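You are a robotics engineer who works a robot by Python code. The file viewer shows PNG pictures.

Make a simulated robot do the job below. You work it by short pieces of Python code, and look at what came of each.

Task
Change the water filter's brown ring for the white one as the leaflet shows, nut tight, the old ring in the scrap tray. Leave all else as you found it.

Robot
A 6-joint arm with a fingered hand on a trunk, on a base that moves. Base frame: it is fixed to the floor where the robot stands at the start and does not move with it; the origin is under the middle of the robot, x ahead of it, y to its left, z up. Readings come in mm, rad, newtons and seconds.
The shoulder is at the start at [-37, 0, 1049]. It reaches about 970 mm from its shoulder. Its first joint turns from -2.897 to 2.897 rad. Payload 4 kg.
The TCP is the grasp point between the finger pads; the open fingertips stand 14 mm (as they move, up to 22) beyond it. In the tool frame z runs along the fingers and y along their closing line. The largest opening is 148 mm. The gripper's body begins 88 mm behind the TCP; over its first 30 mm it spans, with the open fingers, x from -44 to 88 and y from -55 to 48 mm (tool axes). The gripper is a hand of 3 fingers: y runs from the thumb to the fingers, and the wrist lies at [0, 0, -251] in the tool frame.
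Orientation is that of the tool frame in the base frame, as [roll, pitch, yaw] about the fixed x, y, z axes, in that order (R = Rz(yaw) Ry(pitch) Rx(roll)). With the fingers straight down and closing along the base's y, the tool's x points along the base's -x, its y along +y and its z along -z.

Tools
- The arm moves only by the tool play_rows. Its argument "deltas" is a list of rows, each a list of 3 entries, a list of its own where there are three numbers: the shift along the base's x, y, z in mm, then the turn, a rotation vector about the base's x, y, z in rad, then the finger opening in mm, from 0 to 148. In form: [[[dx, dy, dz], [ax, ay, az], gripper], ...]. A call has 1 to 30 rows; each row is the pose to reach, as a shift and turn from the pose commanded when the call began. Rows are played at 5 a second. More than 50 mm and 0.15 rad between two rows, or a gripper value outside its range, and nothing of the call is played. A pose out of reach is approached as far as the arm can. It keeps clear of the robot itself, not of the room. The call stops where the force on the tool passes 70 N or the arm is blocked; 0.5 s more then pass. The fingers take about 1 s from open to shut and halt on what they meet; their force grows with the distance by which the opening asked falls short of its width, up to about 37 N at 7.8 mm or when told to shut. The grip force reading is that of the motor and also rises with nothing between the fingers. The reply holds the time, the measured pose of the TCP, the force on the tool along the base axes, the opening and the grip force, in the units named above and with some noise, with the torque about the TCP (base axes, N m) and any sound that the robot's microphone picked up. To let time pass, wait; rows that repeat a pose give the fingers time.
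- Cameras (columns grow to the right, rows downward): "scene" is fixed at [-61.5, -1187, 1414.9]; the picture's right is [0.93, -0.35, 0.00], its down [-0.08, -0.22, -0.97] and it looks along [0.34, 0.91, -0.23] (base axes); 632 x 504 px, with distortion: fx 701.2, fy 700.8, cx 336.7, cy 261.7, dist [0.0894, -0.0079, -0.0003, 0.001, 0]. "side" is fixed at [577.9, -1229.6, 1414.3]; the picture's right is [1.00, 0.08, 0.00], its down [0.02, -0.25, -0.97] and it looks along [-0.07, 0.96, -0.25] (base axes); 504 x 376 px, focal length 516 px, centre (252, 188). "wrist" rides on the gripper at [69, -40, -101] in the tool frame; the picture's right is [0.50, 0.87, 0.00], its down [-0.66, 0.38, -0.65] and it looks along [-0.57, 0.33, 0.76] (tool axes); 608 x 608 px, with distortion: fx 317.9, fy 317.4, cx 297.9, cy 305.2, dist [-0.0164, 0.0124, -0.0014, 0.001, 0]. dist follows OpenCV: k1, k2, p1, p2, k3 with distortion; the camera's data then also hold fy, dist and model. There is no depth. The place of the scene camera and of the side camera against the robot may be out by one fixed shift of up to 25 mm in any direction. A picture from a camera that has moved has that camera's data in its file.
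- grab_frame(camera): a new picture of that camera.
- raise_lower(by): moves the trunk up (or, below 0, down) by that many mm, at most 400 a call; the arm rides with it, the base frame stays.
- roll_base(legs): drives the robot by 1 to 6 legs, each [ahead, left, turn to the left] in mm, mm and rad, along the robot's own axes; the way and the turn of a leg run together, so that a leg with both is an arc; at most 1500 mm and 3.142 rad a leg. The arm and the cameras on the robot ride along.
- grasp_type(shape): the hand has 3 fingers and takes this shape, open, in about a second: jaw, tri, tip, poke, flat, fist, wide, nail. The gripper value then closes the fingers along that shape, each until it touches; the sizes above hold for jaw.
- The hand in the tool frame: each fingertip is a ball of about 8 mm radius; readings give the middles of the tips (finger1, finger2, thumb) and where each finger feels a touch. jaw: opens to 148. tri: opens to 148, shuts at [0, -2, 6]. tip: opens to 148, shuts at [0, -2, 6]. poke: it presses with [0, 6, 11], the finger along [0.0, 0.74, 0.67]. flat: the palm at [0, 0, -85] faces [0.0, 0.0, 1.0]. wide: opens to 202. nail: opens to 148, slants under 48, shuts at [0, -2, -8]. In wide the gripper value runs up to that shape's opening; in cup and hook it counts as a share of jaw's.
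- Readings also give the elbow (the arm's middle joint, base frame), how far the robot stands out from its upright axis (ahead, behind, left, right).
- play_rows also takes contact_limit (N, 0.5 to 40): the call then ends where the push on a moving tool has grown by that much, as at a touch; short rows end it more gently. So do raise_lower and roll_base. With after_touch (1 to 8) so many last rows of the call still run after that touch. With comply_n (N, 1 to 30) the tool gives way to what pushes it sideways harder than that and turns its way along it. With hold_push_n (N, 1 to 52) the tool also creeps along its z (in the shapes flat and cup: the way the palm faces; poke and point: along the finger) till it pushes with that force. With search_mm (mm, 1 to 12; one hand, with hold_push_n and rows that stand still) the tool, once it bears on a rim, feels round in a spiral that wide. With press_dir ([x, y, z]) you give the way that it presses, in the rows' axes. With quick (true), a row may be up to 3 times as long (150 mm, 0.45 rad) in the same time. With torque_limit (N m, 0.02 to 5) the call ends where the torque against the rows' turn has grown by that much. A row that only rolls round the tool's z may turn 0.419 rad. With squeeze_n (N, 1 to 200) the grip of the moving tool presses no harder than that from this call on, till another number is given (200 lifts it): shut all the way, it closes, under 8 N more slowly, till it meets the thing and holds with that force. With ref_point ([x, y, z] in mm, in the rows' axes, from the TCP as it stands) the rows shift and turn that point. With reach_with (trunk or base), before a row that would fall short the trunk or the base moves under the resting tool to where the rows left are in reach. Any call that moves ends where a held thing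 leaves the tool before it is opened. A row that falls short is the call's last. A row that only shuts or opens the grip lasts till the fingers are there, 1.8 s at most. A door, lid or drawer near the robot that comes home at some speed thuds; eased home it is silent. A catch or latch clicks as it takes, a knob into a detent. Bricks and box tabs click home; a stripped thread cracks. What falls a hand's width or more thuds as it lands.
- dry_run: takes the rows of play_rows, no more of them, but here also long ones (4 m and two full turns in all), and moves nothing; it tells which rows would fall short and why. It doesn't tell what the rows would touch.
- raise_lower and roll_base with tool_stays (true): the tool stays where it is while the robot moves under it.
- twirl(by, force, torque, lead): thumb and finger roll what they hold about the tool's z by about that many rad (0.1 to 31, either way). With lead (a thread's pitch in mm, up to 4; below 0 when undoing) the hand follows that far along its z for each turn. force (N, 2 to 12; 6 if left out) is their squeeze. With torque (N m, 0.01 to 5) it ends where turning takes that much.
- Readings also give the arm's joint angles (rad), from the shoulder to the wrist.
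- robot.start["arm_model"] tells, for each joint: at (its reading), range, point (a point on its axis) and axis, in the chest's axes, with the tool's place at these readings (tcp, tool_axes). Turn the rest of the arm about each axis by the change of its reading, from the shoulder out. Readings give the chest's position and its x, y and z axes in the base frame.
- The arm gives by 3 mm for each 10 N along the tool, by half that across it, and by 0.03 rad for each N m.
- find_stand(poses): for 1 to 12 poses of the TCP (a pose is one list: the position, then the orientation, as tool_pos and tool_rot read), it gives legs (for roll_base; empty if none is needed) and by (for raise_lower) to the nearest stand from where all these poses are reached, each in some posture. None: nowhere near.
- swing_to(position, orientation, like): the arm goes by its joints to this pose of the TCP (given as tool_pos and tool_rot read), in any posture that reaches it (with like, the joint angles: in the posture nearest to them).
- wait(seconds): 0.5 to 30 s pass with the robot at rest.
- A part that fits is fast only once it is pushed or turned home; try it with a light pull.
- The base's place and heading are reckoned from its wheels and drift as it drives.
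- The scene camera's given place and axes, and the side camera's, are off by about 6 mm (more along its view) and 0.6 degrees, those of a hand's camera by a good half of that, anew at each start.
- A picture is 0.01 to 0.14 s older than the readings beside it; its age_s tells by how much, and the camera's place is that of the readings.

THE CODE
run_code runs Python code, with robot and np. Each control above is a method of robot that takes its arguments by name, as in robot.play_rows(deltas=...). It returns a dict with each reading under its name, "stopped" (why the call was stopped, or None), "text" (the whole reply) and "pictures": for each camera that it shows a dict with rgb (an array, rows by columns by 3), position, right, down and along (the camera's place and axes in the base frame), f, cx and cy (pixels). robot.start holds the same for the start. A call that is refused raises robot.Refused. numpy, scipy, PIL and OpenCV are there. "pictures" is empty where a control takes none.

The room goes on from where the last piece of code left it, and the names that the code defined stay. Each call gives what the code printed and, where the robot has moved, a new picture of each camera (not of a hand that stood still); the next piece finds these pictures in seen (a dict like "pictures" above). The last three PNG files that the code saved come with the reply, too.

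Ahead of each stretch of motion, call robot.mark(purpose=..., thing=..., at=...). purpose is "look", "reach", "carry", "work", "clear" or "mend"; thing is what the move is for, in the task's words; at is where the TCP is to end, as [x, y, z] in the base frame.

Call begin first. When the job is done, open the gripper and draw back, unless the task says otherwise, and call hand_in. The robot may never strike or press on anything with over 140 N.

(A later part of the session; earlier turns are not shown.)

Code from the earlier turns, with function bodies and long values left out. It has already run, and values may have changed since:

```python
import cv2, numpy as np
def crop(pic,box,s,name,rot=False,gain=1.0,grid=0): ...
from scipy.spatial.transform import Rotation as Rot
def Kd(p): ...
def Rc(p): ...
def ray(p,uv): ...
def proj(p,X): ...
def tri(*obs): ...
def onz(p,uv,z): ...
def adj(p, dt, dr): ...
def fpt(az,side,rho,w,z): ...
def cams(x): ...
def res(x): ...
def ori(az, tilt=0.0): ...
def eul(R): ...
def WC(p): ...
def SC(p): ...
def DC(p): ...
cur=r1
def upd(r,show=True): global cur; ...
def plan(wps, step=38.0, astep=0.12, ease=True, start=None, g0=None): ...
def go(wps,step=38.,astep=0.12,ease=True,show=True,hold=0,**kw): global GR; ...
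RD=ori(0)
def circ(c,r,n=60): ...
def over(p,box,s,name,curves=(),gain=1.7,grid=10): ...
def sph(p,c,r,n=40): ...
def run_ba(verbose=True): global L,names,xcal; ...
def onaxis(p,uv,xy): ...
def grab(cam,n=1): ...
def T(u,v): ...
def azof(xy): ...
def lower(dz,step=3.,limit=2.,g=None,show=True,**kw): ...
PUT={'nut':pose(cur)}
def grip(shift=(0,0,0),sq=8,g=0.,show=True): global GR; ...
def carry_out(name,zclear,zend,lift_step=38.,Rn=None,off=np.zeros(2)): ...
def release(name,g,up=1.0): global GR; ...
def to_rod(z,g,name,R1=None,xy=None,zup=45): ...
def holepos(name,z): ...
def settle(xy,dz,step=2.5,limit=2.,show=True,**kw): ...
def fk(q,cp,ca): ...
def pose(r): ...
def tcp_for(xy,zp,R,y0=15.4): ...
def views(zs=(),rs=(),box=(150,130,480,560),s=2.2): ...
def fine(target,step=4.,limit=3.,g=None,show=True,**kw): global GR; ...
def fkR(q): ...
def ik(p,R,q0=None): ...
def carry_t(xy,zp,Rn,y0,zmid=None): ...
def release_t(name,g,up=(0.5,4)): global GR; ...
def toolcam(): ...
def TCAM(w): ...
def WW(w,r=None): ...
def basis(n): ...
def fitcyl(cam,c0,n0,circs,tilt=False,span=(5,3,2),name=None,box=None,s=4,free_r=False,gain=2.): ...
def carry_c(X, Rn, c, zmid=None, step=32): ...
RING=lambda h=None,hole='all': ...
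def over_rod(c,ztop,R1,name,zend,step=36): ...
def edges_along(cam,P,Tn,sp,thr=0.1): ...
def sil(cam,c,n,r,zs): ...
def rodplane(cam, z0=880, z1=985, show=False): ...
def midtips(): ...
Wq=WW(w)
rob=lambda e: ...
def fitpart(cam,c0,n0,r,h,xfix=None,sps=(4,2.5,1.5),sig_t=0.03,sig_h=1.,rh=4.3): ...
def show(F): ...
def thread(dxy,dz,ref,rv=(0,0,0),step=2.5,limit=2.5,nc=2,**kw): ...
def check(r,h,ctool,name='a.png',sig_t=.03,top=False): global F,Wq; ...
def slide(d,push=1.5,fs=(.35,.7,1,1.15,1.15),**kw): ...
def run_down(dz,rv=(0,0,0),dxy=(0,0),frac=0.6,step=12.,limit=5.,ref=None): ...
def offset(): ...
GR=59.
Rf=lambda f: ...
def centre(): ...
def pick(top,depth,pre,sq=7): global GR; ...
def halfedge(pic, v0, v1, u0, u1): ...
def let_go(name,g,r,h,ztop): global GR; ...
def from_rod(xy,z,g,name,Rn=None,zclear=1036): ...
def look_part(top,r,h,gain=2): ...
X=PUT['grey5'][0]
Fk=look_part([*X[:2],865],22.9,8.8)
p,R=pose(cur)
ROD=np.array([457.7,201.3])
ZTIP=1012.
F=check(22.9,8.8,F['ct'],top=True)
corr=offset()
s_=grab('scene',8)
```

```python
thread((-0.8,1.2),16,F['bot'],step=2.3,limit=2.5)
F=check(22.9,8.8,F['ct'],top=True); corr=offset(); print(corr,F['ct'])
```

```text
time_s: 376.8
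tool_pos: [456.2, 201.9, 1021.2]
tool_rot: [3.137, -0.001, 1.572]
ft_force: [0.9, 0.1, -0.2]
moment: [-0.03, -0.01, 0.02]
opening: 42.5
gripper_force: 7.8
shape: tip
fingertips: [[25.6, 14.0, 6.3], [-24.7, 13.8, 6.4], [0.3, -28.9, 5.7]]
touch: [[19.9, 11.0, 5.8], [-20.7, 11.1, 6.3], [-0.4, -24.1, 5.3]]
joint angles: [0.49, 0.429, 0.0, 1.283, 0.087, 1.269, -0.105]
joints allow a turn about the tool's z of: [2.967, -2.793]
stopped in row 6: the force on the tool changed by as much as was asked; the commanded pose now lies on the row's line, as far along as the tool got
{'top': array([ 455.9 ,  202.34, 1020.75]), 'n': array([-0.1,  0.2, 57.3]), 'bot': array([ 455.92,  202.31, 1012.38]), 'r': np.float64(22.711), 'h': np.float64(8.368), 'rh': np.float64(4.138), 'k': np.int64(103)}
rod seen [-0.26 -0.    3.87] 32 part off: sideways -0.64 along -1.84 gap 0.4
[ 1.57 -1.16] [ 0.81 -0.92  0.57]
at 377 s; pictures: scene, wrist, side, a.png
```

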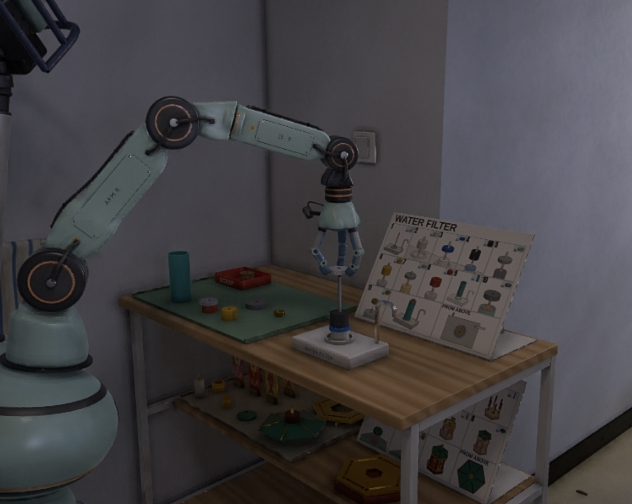

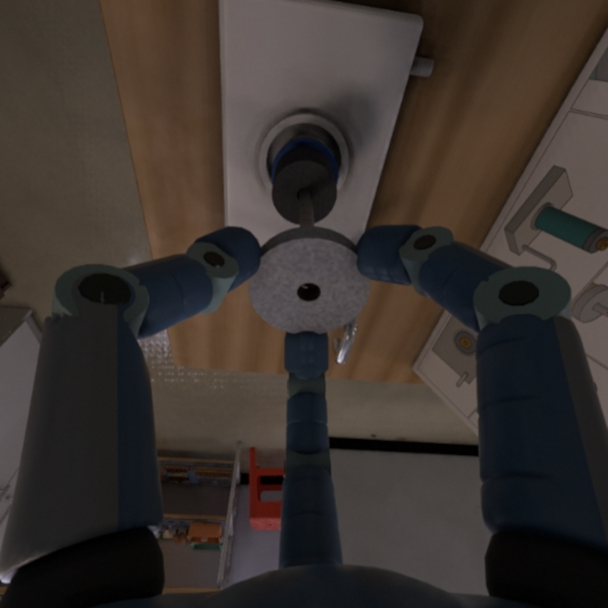

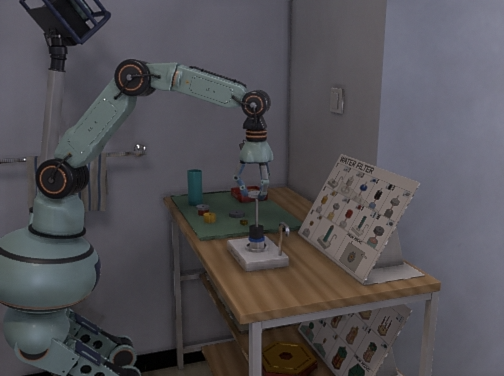

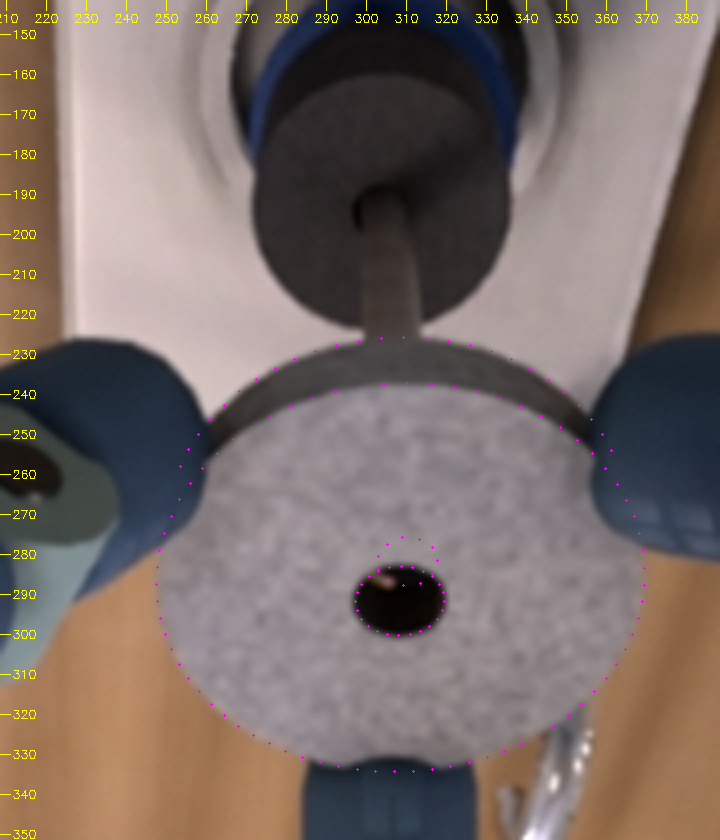

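```python
slide((1.2,-0.7),push=2,fs=(.4,.8,1,1,1))
F=check(22.9,8.8,F['ct'],top=True); corr=offset(); print(corr,F['ct'])
```

```text
time_s: 378.2
tool_pos: [457.4, 201.2, 1018.0]
tool_rot: [3.137, -0.001, 1.572]
ft_force: [0.4, -0.1, -0.4]
mean force: [0.24, 0.13, -0.27]
moment: [0.0, 0.01, 0.0]
opening: 42.7
gripper_force: 8.5
shape: tip
fingertips: [[25.6, 14.0, 6.3], [-24.7, 13.8, 6.4], [0.3, -28.9, 5.7]]
touch: [[20.1, 10.8, 6.2], [-20.7, 10.5, 5.9], [-0.9, -24.2, 6.5]]
joint angles: [0.49, 0.435, 0.0, 1.285, 0.087, 1.262, -0.106]
joints allow a turn about the tool's z of: [2.967, -2.793]
{'top': array([ 456.9 ,  201.71, 1016.93]), 'n': array([-0.2,  0.3, 57.3]), 'bot': array([ 456.93,  201.66, 1008.55]), 'r': np.float64(22.686), 'h': np.float64(8.375), 'rh': np.float64(4.199), 'k': np.int64(104)}
rod seen [-0.17  0.    3.79] 35 part off: sideways -0.27 along -0.73 gap -3.4
[ 0.63 -0.46] [ 0.76 -0.97  0.67]
at 378 s; pictures: scene, wrist, side, a.png
```

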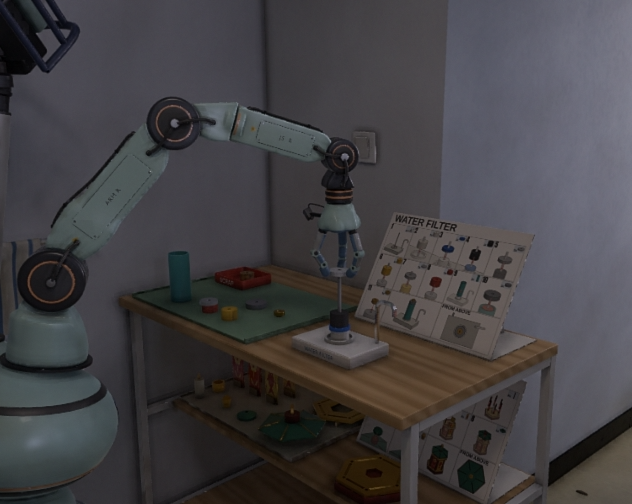

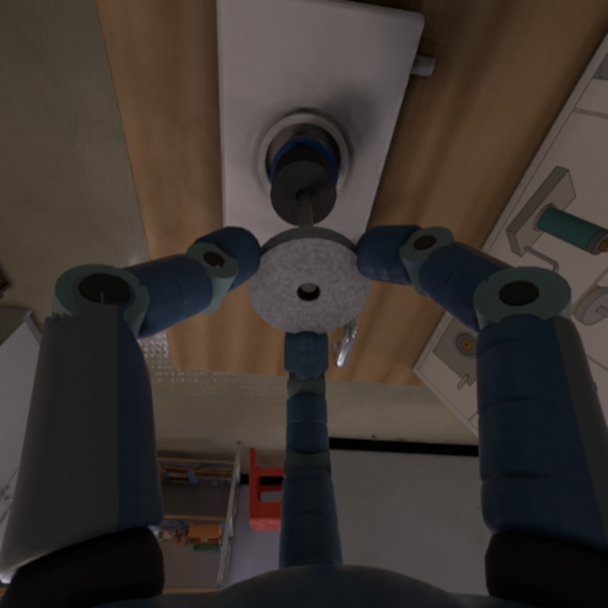

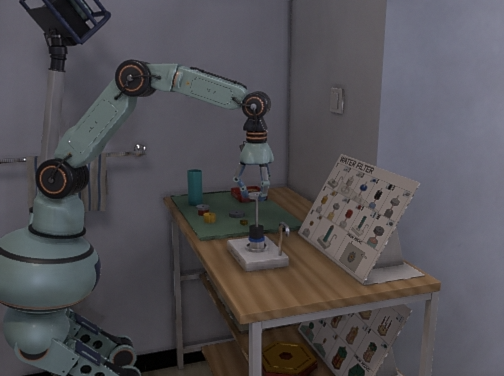

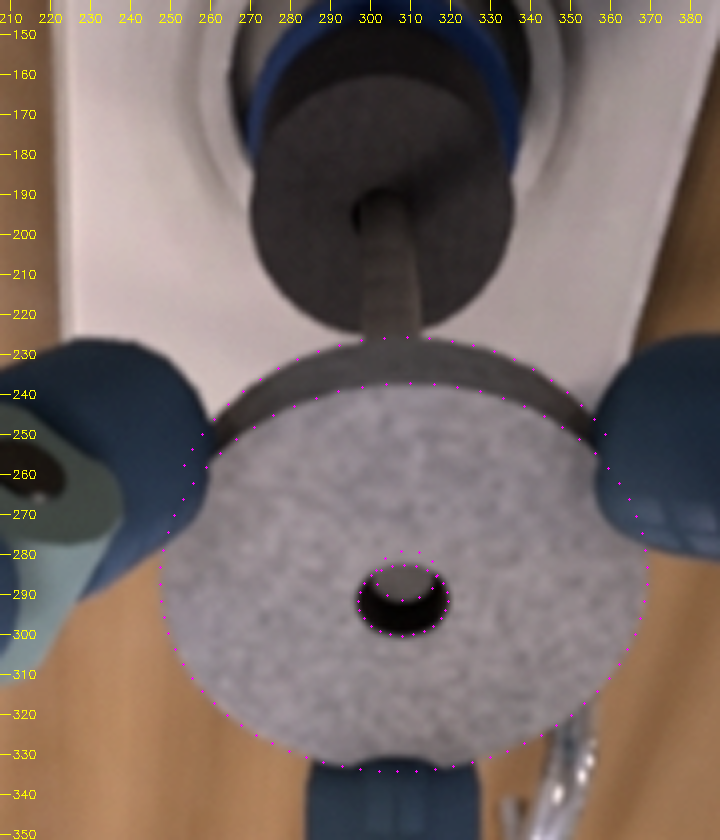

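```python
robot.mark(purpose="work",thing="lower grey disc",at=[457.5,201,928])
r=run_down(89.5,dxy=(0.2,0),frac=0.2,limit=5,ref=pose(cur)[0])
assert cur['tool_pos'][2]<933
let_go('lower grey disc',60,22.9,8.6,925)
X=PUT['yellow'][0]
from_rod(X[:2],869,58,'yellow ring')
Fk=look_part([*X[:2],856.5],20.,26.7)
```

```text
time_s: 382.3
tool_pos: [458.6, 200.8, 927.8]
tool_rot: [3.137, 0.0, 1.572]
ft_force: [0.3, 0.2, 1.9]
moment: [0.04, 0.02, 0.02]
opening: 43.1
gripper_force: 8.1
shape: tip
fingertips: [[25.8, 14.7, 5.9], [-24.9, 13.6, 4.8], [0.3, -28.9, 5.7]]
touch: [[19.5, 10.3, 4.5], [-21.1, 10.7, 5.2], [-0.6, -24.2, 6.4]]
joint angles: [0.475, 0.513, 0.0, 1.414, 0.093, 1.052, -0.11]
joints allow a turn about the tool's z of: [2.967, -2.793]
{'top': array([457.26, 202.44, 928.16]), 'n': array([-0. , -0. , 57.3]), 'bot': array([457.26, 202.45, 919.51]), 'r': np.float64(22.836), 'h': np.float64(8.641), 'rh': np.float64(4.361), 'k': np.int64(107)}
time_s: 387.2
tool_pos: [268.3, 501.7, 867.9]
tool_rot: [-3.138, -0.004, 2.169]
ft_force: [0.0, -0.4, -1.0]
moment: [0.0, 0.01, -0.04]
opening: 58.4
gripper_force: 0.1
shape: tip
fingertips: [[31.1, 18.5, 5.3], [-32.6, 18.9, 6.1], [0.6, -36.6, 5.9]]
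joint angles: [-0.209, 0.354, 0.0, 1.883, -0.052, 0.731, 0.051]
joints allow a turn about the tool's z of: [2.967, -2.967]
{'top': array([268.83, 503.68, 857.42]), 'n': array([-0.1,  0. , 57.3]), 'bot': array([268.86, 503.65, 830.86]), 'r': np.float64(20.08), 'h': np.float64(26.566), 'rh': np.float64(4.265), 'k': np.int64(121)}
at 387 s; pictures: scene, wrist, side, b.png, a.png
```

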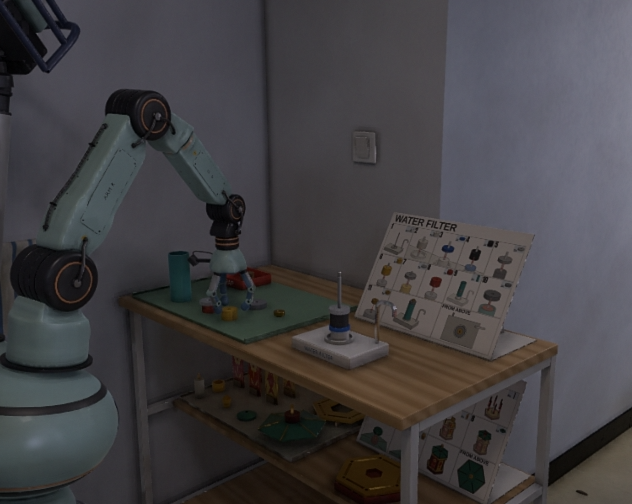

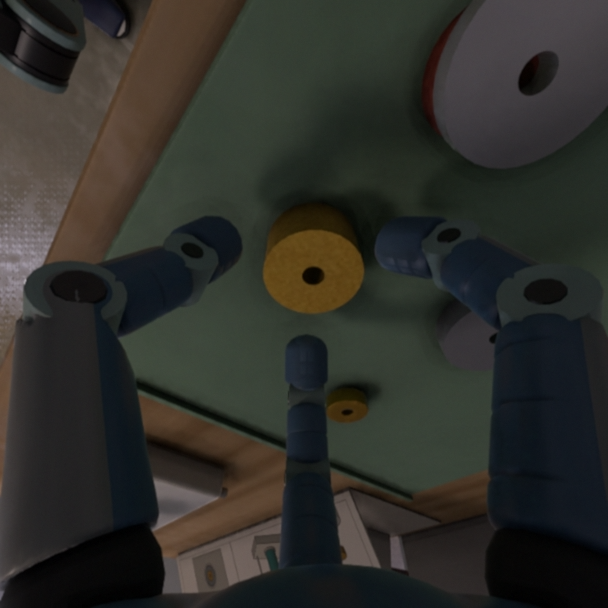

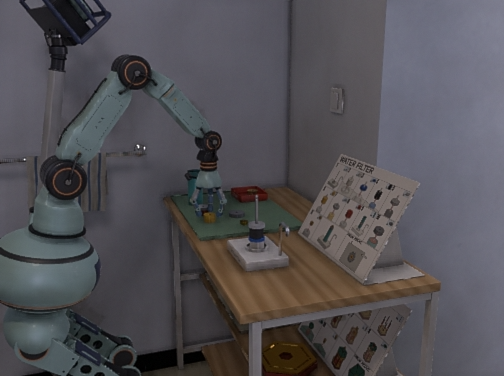

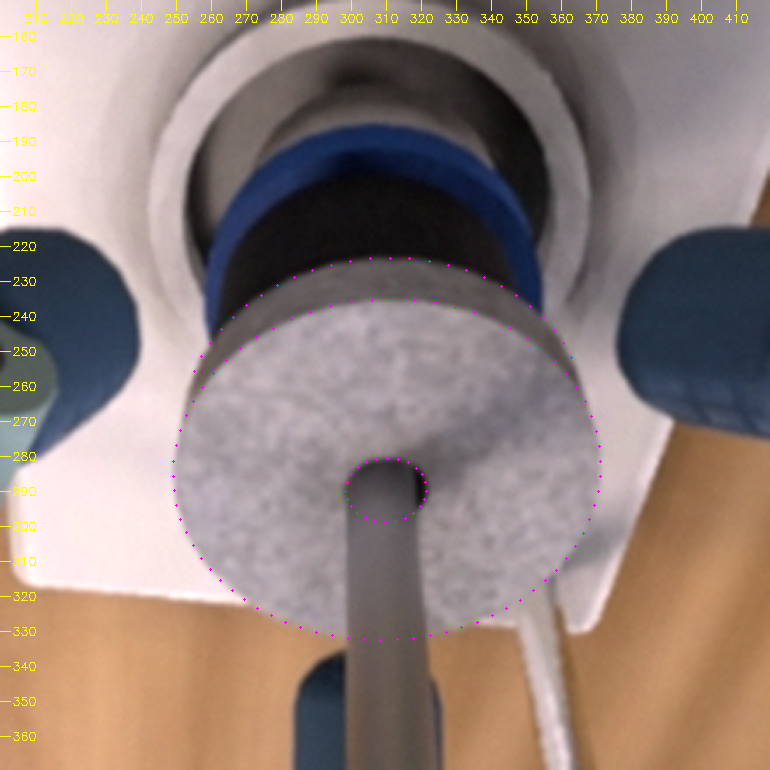

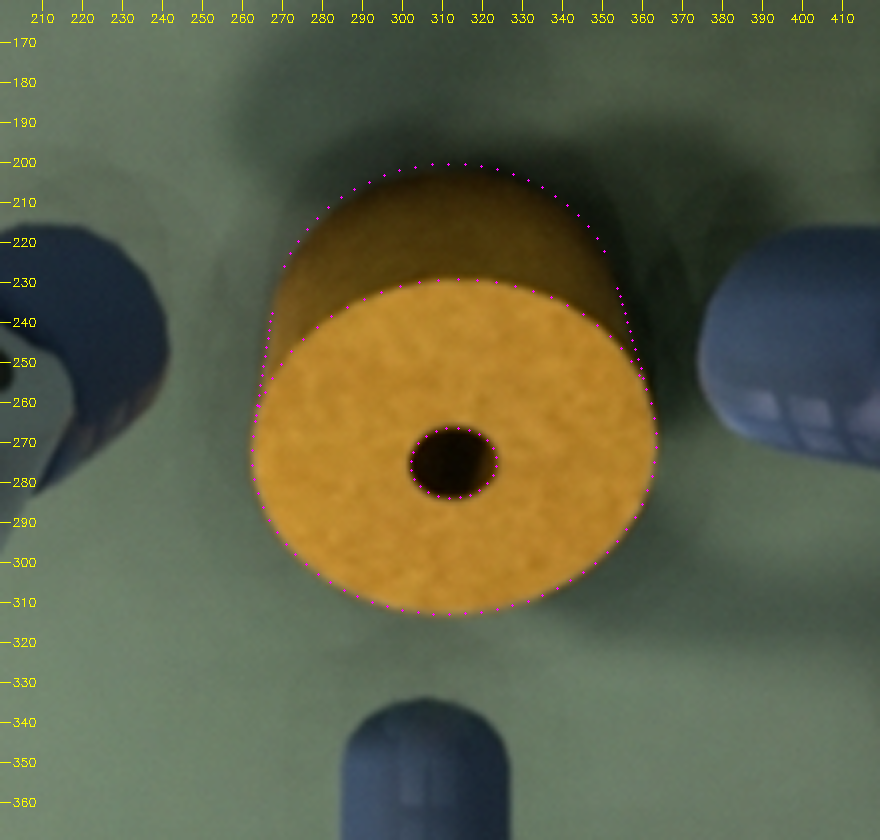

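```python
pick(Fk['top']+[0.3,-0.5,-1],10,50,sq=8)
p,R=pose(cur)
F=check(20.,26.3,R.T@(np.r_[p[:2],856.5]-p),top=True); print(F['ct'])
assert F['ct'][2]<1.
over_rod(F['ct'],ZTIP+26.3+6,RD,'yellow ring',950)
F=check(20.,26.3,F['ct'],top=True); corr=offset(); print(corr,F['ct'],pose(cur)[0])
s_=grab('scene',8); crop(s_,(318,245,360,290),18,'b.png',gain=1.8,grid=5)
print('scene ring',halfedge(s_,266,268,327,334),halfedge(s_,266,268,345,352))
```

```text
time_s: 389.5
tool_pos: [269.5, 501.9, 854.0]
tool_rot: [-3.14, -0.004, 2.169]
ft_force: [-0.2, -0.2, 0.6]
moment: [0.0, 0.01, -0.02]
opening: 37.3
gripper_force: 6.3
shape: tip
fingertips: [[22.8, 13.0, 6.1], [-23.4, 13.9, 5.9], [-0.1, -26.0, 6.7]]
touch: [[17.7, 10.1, 5.7], [-19.5, 10.2, 5.5], [-0.8, -19.9, 6.0]]
joint angles: [-0.211, 0.38, 0.0, 1.89, -0.054, 0.698, 0.054]
joints allow a turn about the tool's z of: [2.967, -2.967]
{'top': array([269.39, 502.62, 856.61]), 'n': array([-0.6,  0.3, 57.3]), 'bot': array([269.67, 502.47, 830.54]), 'r': np.float64(20.013), 'h': np.float64(26.074), 'rh': np.float64(4.246), 'k': np.int64(121)}
[ 0.2   0.05 -2.22]
time_s: 392.8
tool_pos: [458.4, 198.4, 1043.3]
tool_rot: [3.139, 0.004, 1.578]
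ft_force: [-0.6, -0.2, 0.3]
moment: [-0.01, -0.03, 0.01]
opening: 36.3
gripper_force: 7.9
shape: tip
fingertips: [[22.8, 13.0, 6.1], [-23.4, 13.9, 5.9], [0.2, -25.1, 5.8]]
touch: [[17.4, 9.5, 6.1], [-19.1, 9.9, 5.8], [-1.6, -20.2, 6.3]]
joint angles: [0.496, 0.422, 0.0, 1.236, 0.084, 1.326, -0.11]
joints allow a turn about the tool's z of: [2.967, -2.793]
{'top': array([ 458.27,  198.7 , 1044.38]), 'n': array([-1. ,  1.5, 57.3]), 'bot': array([ 458.7 ,  198.02, 1018.36]), 'r': np.float64(19.932), 'h': np.float64(26.031), 'rh': np.float64(4.224), 'k': np.int64(117)}
rod seen [-0.71 -0.01  3.68] 52 part off: sideways -0.34 along 3.27 gap 6.4
[-1.59  2.88] [-0.08  0.38 -1.89] [ 457.9   198.77 1042.49]
scene ring 330.35000000000076 345.0
at 393 s; pictures: scene, wrist, side, a.png, b.png
```

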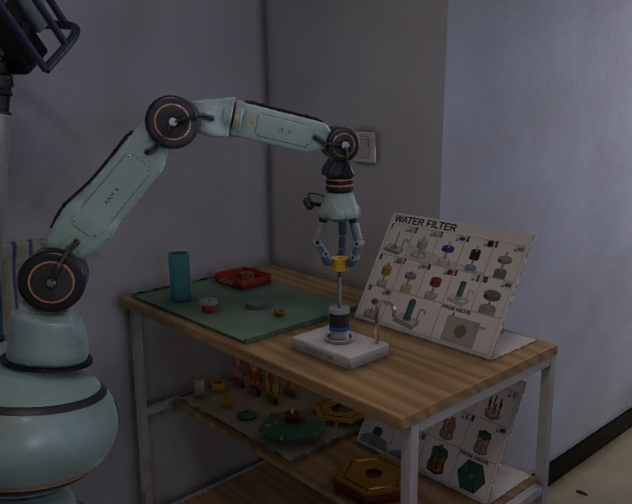

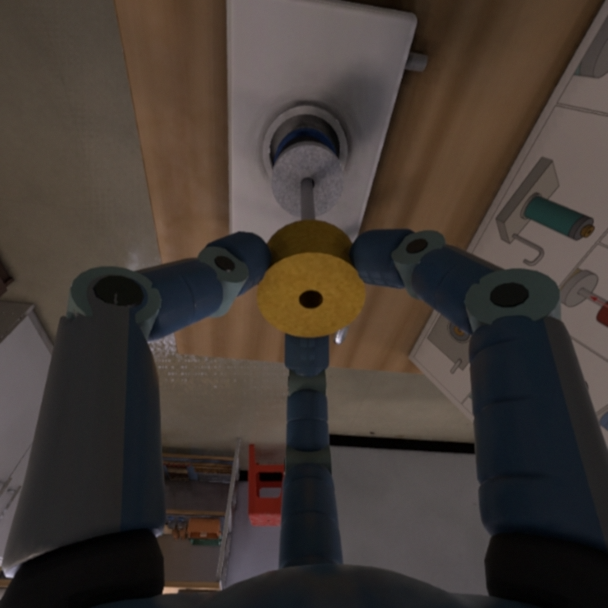

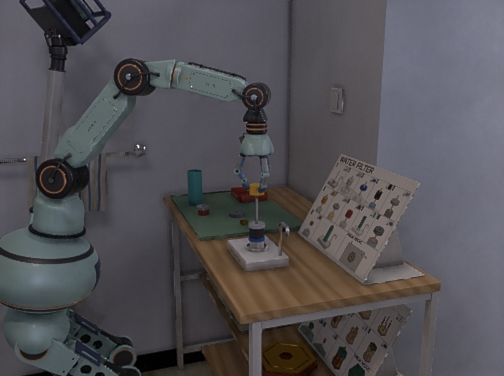

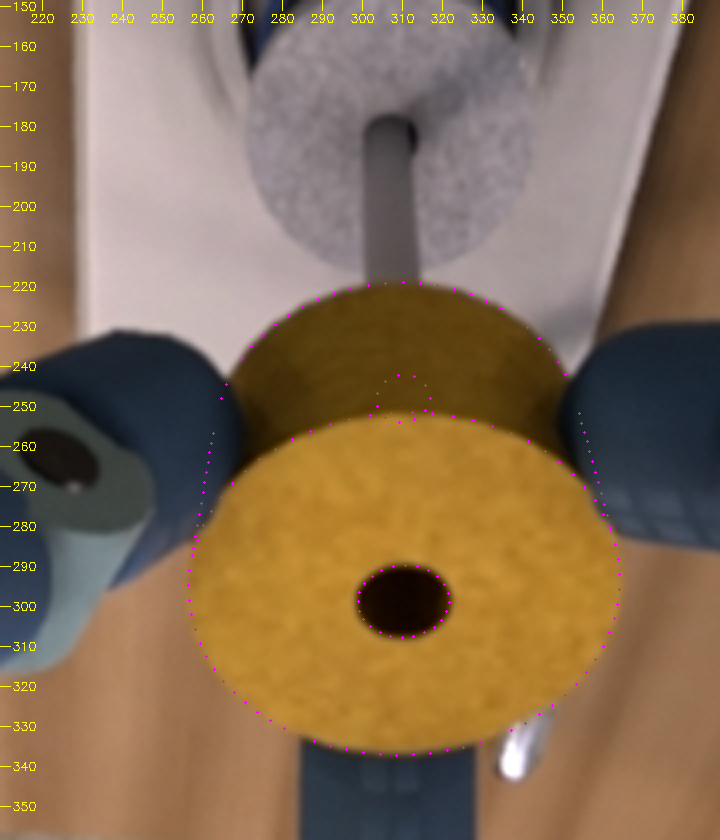

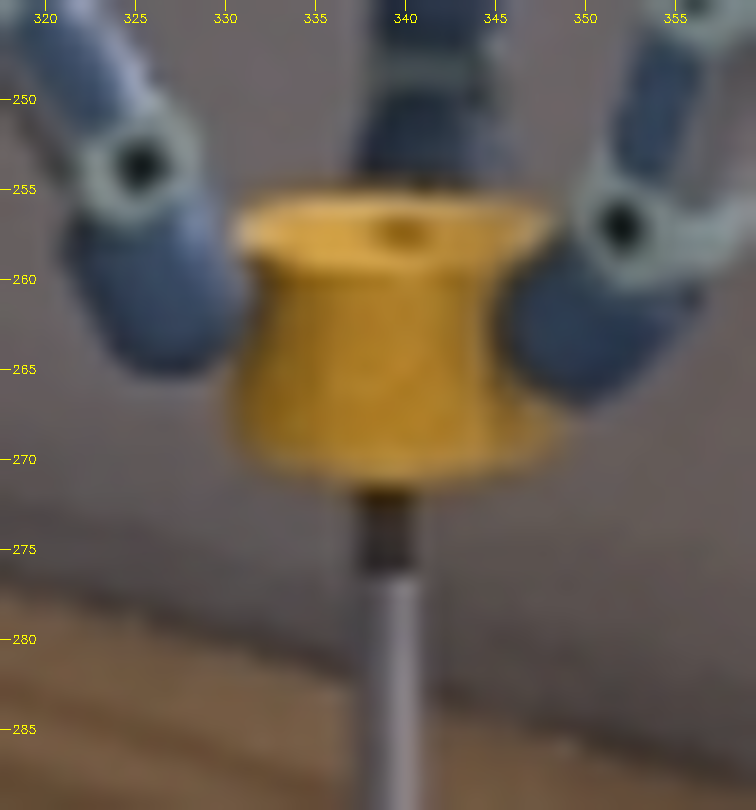

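```python
thread((-0.1,1.4),15,F['bot'],step=2.2,limit=3)
F=check(20.,26.1,F['ct'],top=True); corr=offset(); print(corr,F['ct'])
```

```text
time_s: 394.5
tool_pos: [457.1, 202.5, 1025.7]
tool_rot: [3.139, 0.006, 1.578]
ft_force: [0.5, 0.1, -0.4]
moment: [-0.01, 0.0, -0.01]
opening: 36.3
gripper_force: 8.0
shape: tip
fingertips: [[22.8, 13.0, 6.1], [-23.4, 13.9, 5.9], [0.2, -25.1, 5.8]]
touch: [[18.8, 9.6, 5.5], [-19.0, 9.3, 6.2], [-1.6, -19.9, 6.6]]
joint angles: [0.487, 0.428, 0.0, 1.271, 0.082, 1.283, -0.105]
joints allow a turn about the tool's z of: [2.967, -2.793]
{'top': array([ 457.7 ,  202.28, 1027.82]), 'n': array([-0.8,  1.6, 57.3]), 'bot': array([ 458.07,  201.55, 1001.97]), 'r': np.float64(19.933), 'h': np.float64(25.857), 'rh': np.float64(4.205), 'k': np.int64(121)}
rod seen [-0.29 -0.    3.65] 41 part off: sideways 0.73 along 0.00 gap -10.0
[-0.61 -0.41] [-0.08  0.33 -1.97]
at 395 s; pictures: scene, wrist, side, a.png
```

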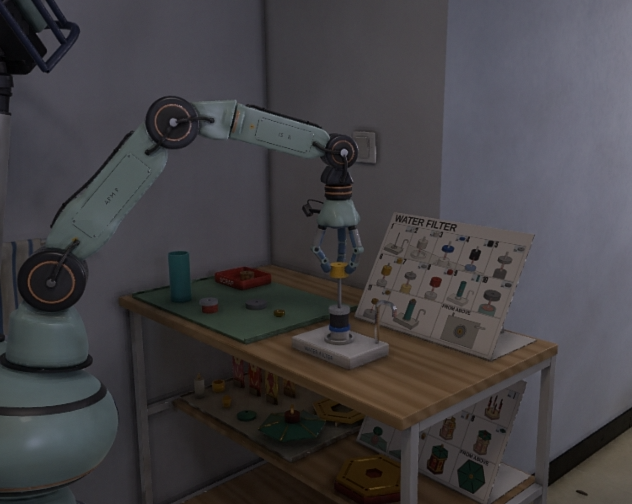

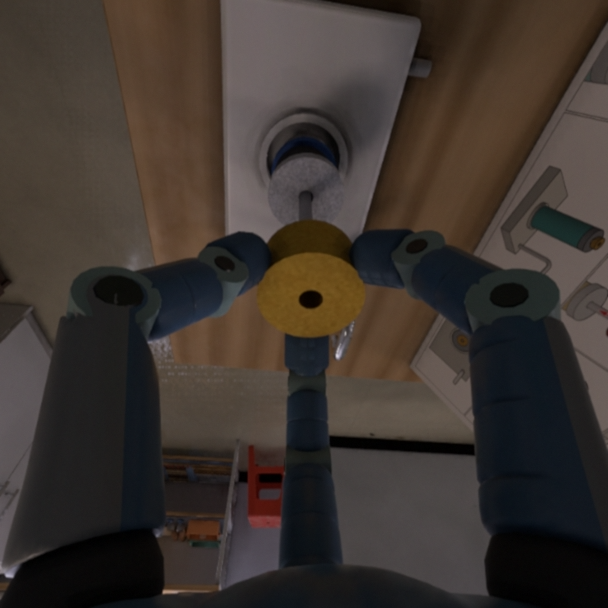

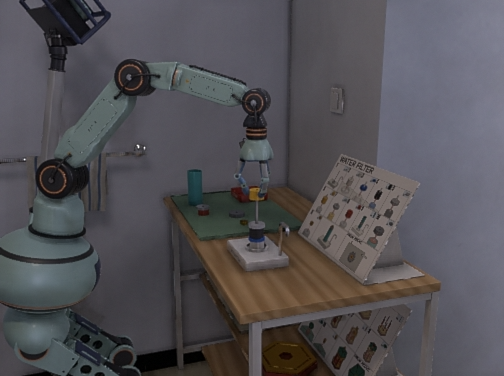

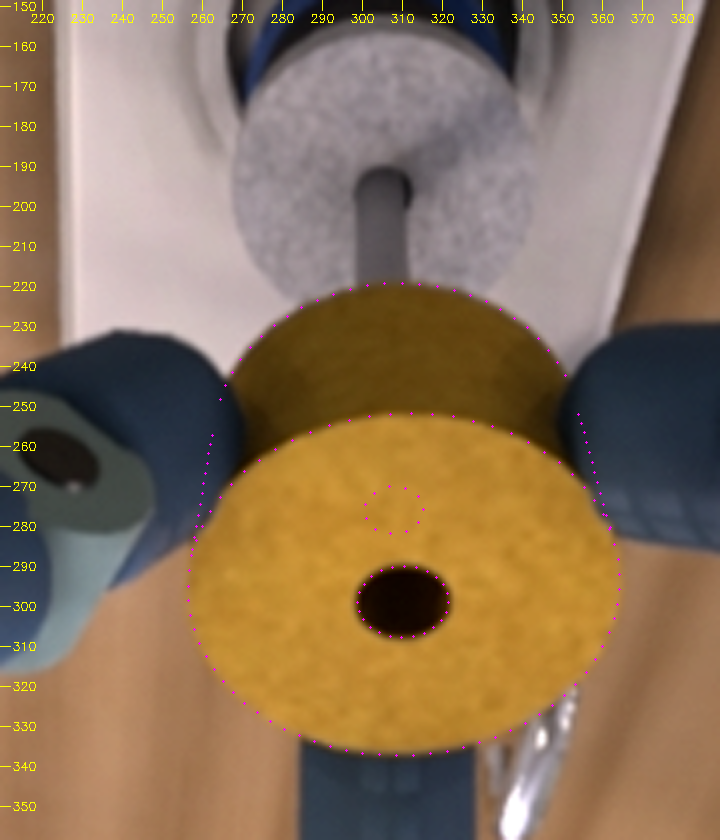

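```python
robot.mark(purpose="work",thing="yellow ring",at=[457.5,201.5,951])
r=run_down(74.5,dxy=(0,-0.8),frac=0.2,limit=5,ref=pose(cur)[0])
assert cur['tool_pos'][2]<956
let_go('yellow ring',56,20.,26.1,953)
X=PUT['grey7'][0]
from_rod(X[:2],877,64,'upper grey disc')
Fk=look_part([*X[:2],862.5],22.9,8.8)
```

```text
time_s: 395.6
tool_pos: [456.9, 201.9, 1021.7]
tool_rot: [3.139, 0.006, 1.578]
ft_force: [0.0, -0.4, 0.0]
moment: [-0.01, 0.03, 0.01]
opening: 36.3
gripper_force: 7.9
shape: tip
fingertips: [[22.8, 13.0, 6.1], [-23.4, 13.9, 5.9], [0.2, -25.1, 5.8]]
touch: [[17.4, 10.1, 6.1], [-19.1, 10.6, 6.1], [-0.8, -20.7, 6.2]]
joint angles: [0.487, 0.426, 0.0, 1.283, 0.082, 1.272, -0.105]
joints allow a turn about the tool's z of: [2.967, -2.793]
stopped in row 2: the force on the tool changed by as much as was asked; the commanded pose now lies on the row's line, as far along as the tool got
Traceback (most recent call last):
  File "code82", line 4, in <module>
    assert cur['tool_pos'][2]<956
           ^^^^^^^^^^^^^^^^^^^^^^
AssertionError
at 396 s; pictures: scene, wrist, side
```

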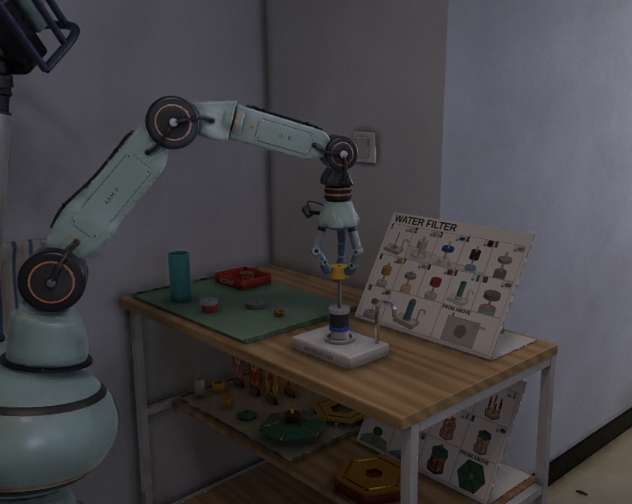

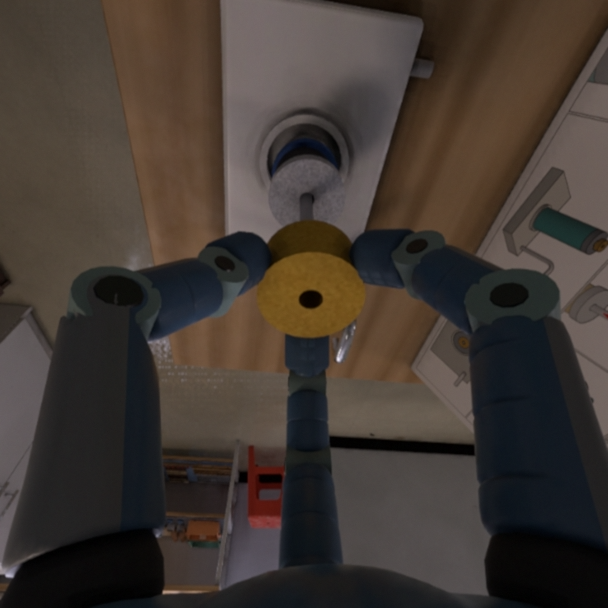

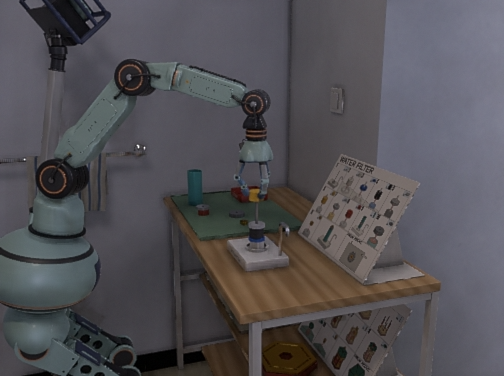

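```python
F=check(20.,26.,F['ct'],top=True); corr=offset(); print(corr,F['ct'])
print(rodplane(Wq,930,975)[1:3])
```

```text
{'top': array([ 457.07,  201.92, 1024.38]), 'n': array([-1.2,  2.1, 57.2]), 'bot': array([457.59, 200.96, 998.63]), 'r': np.float64(19.959), 'h': np.float64(25.777), 'rh': np.float64(4.224), 'k': np.int64(120)}
rod seen [-0.71 -0.    3.63] 38 part off: sideways 0.43 along 0.21 gap -13.4
[-0.48 -0.06] [-0.04  0.33 -1.95]
(array([-0.48,  0.  ,  3.68]), 47)
at 396 s; pictures: a.png
```

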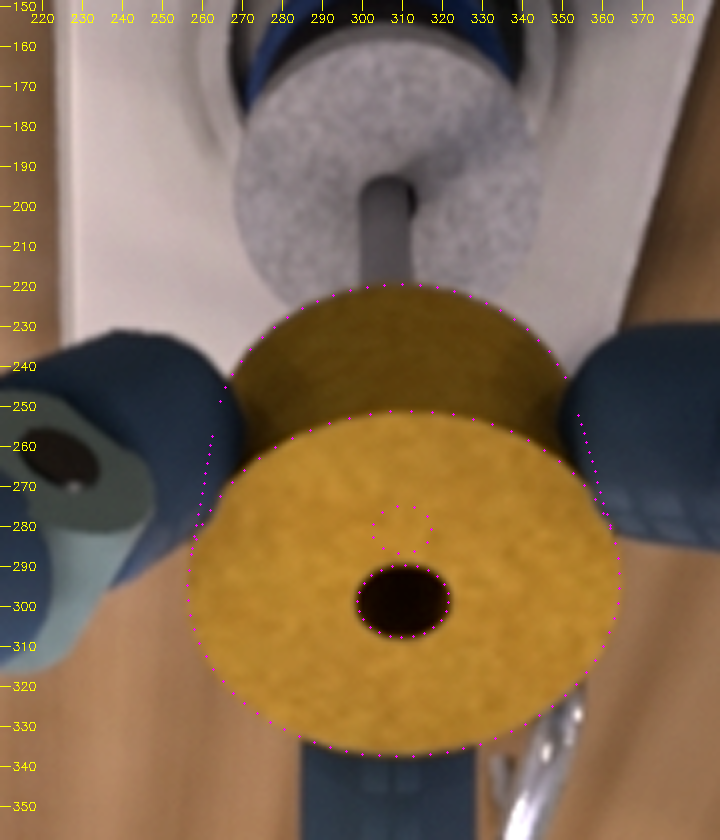

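```python
r=run_down(70.5,dxy=(0.1,-0.7),frac=0.15,limit=6,ref=pose(cur)[0])
if cur['tool_pos'][2]<956:
    let_go('yellow ring',56,20.,26.1,953)
    X=PUT['grey7'][0]
    from_rod(X[:2],877,64,'upper grey disc')
    Fk=look_part([*X[:2],862.5],22.9,8.8)
```

```text
time_s: 398.9
tool_pos: [456.2, 202.5, 952.8]
tool_rot: [3.139, 0.006, 1.578]
ft_force: [0.3, -0.9, -0.5]
moment: [0.0, 0.01, -0.02]
opening: 35.9
gripper_force: 5.9
shape: tip
fingertips: [[21.6, 12.8, 5.5], [-23.4, 13.9, 5.9], [0.2, -25.1, 5.8]]
touch: [[17.1, 11.5, 6.0], [-18.8, 10.3, 5.6], [-0.5, -20.8, 5.9]]
joint angles: [0.476, 0.482, 0.0, 1.393, 0.087, 1.107, -0.11]
joints allow a turn about the tool's z of: [2.967, -2.793]
{'top': array([458.  , 200.47, 951.77]), 'n': array([-0.2,  0.1, 57.3]), 'bot': array([458.07, 200.41, 925.72]), 'r': np.float64(20.27), 'h': np.float64(26.046), 'rh': np.float64(4.474), 'k': np.int64(112)}
time_s: 403.9
tool_pos: [231.9, 583.8, 876.2]
tool_rot: [-3.132, 0.004, 2.339]
ft_force: [-0.2, -0.9, 0.0]
moment: [0.0, 0.02, 0.02]
opening: 62.1
gripper_force: 0.1
shape: tip
fingertips: [[33.9, 20.2, 6.6], [-33.9, 20.2, 5.8], [-0.2, -38.9, 6.4]]
joint angles: [-0.398, 0.407, 0.0, 1.782, -0.101, 0.801, 0.103]
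joints allow a turn about the tool's z of: [2.793, -2.967]
{'top': array([231.42, 584.06, 862.62]), 'n': array([ 0. ,  0. , 57.3]), 'bot': array([231.41, 584.05, 853.8 ]), 'r': np.float64(22.899), 'h': np.float64(8.823), 'rh': np.float64(4.189), 'k': np.int64(125)}
at 404 s; pictures: scene, wrist, side, b.png, a.png
```

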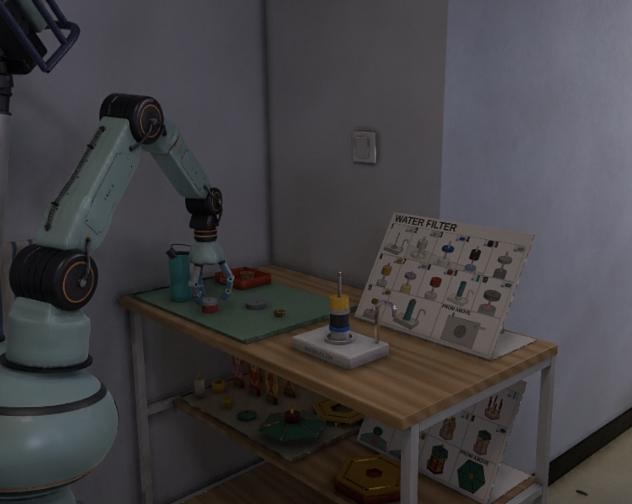

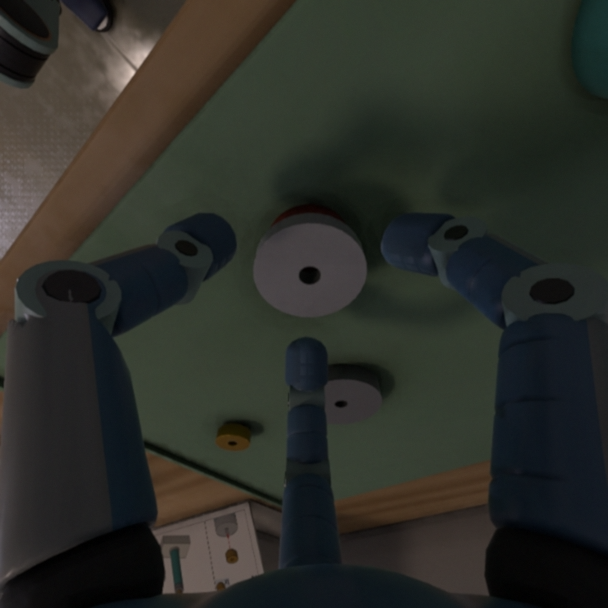

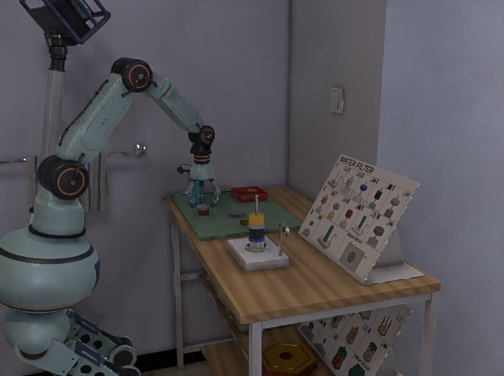

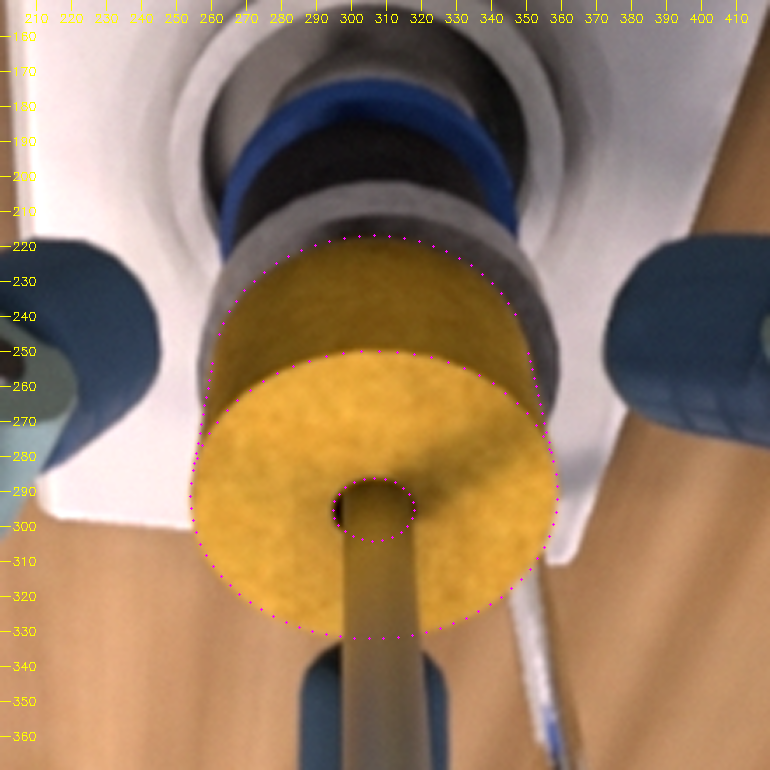

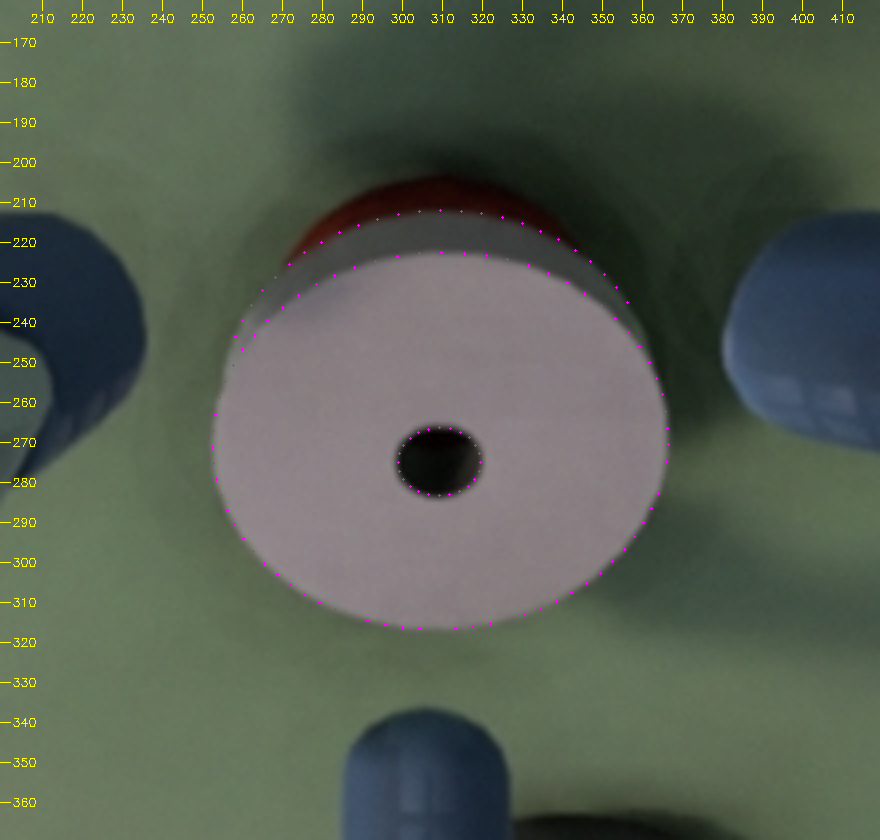

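```python
pick(Fk['top']-[0,0,0.7],4.4,55,sq=8)
p,R=pose(cur)
F=check(22.9,8.6,R.T@(np.r_[p[:2],862.3]-p),top=True); print(F['ct'])
assert -1.5<F['ct'][2]<4.
over_rod(F['ct'],ZTIP+8.6+6,RD,'upper grey disc',963)
F=check(22.8,8.5,F['ct'],top=True); corr=offset(); print(corr,F['ct'],pose(cur)[0],'asked',ROD-(RD@F['ct'])[:2])
s_=grab('scene',8); crop(s_,(318,245,360,290),18,'b.png',gain=1.8,grid=5)
```

```text
time_s: 405.8
tool_pos: [230.0, 587.1, 864.6]
tool_rot: [-3.134, 0.002, 2.339]
ft_force: [0.5, 0.0, -0.1]
moment: [-0.01, 0.0, 0.01]
opening: 42.6
gripper_force: 8.0
shape: tip
fingertips: [[24.9, 14.3, 4.8], [-25.0, 15.8, 6.0], [0.0, -28.4, 5.8]]
touch: [[20.1, 10.4, 5.3], [-20.7, 12.5, 6.0], [-0.7, -22.4, 6.3]]
joint angles: [-0.401, 0.424, 0.0, 1.787, -0.103, 0.775, 0.108]
joints allow a turn about the tool's z of: [2.793, -2.967]
{'top': array([230.36, 586.82, 863.6 ]), 'n': array([ 0.1,  0.5, 57.3]), 'bot': array([230.33, 586.75, 854.95]), 'r': np.float64(22.76), 'h': np.float64(8.653), 'rh': np.float64(4.18), 'k': np.int64(107)}
[0.2  0.01 0.94]
time_s: 409.3
tool_pos: [460.6, 199.9, 1029.2]
tool_rot: [3.137, -0.007, 1.569]
ft_force: [-0.4, 0.1, -0.1]
moment: [0.0, -0.03, -0.01]
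opening: 41.6
gripper_force: 8.0
shape: tip
fingertips: [[24.9, 14.3, 4.8], [-26.0, 15.0, 5.6], [0.0, -28.4, 5.8]]
touch: [[20.0, 10.5, 5.0], [-22.1, 11.1, 5.9], [-1.2, -23.5, 6.3]]
joint angles: [0.497, 0.435, 0.0, 1.257, 0.096, 1.293, -0.11]
joints allow a turn about the tool's z of: [2.967, -2.793]
{'top': array([ 459.58,  199.56, 1026.44]), 'n': array([-0.9, -0.3, 57.3]), 'bot': array([ 459.71,  199.6 , 1018.16]), 'r': np.float64(22.753), 'h': np.float64(8.276), 'rh': np.float64(4.192), 'k': np.int64(103)}
rod seen [-0.   -0.    3.71] 33 part off: sideways 0.76 along 2.52 gap 6.2
[-2.01  1.7 ] [-0.29 -0.37  1.62] [ 459.94  199.84 1028.07] asked [458.07 201.59]
at 409 s; pictures: scene, wrist, side, a.png, b.png
```

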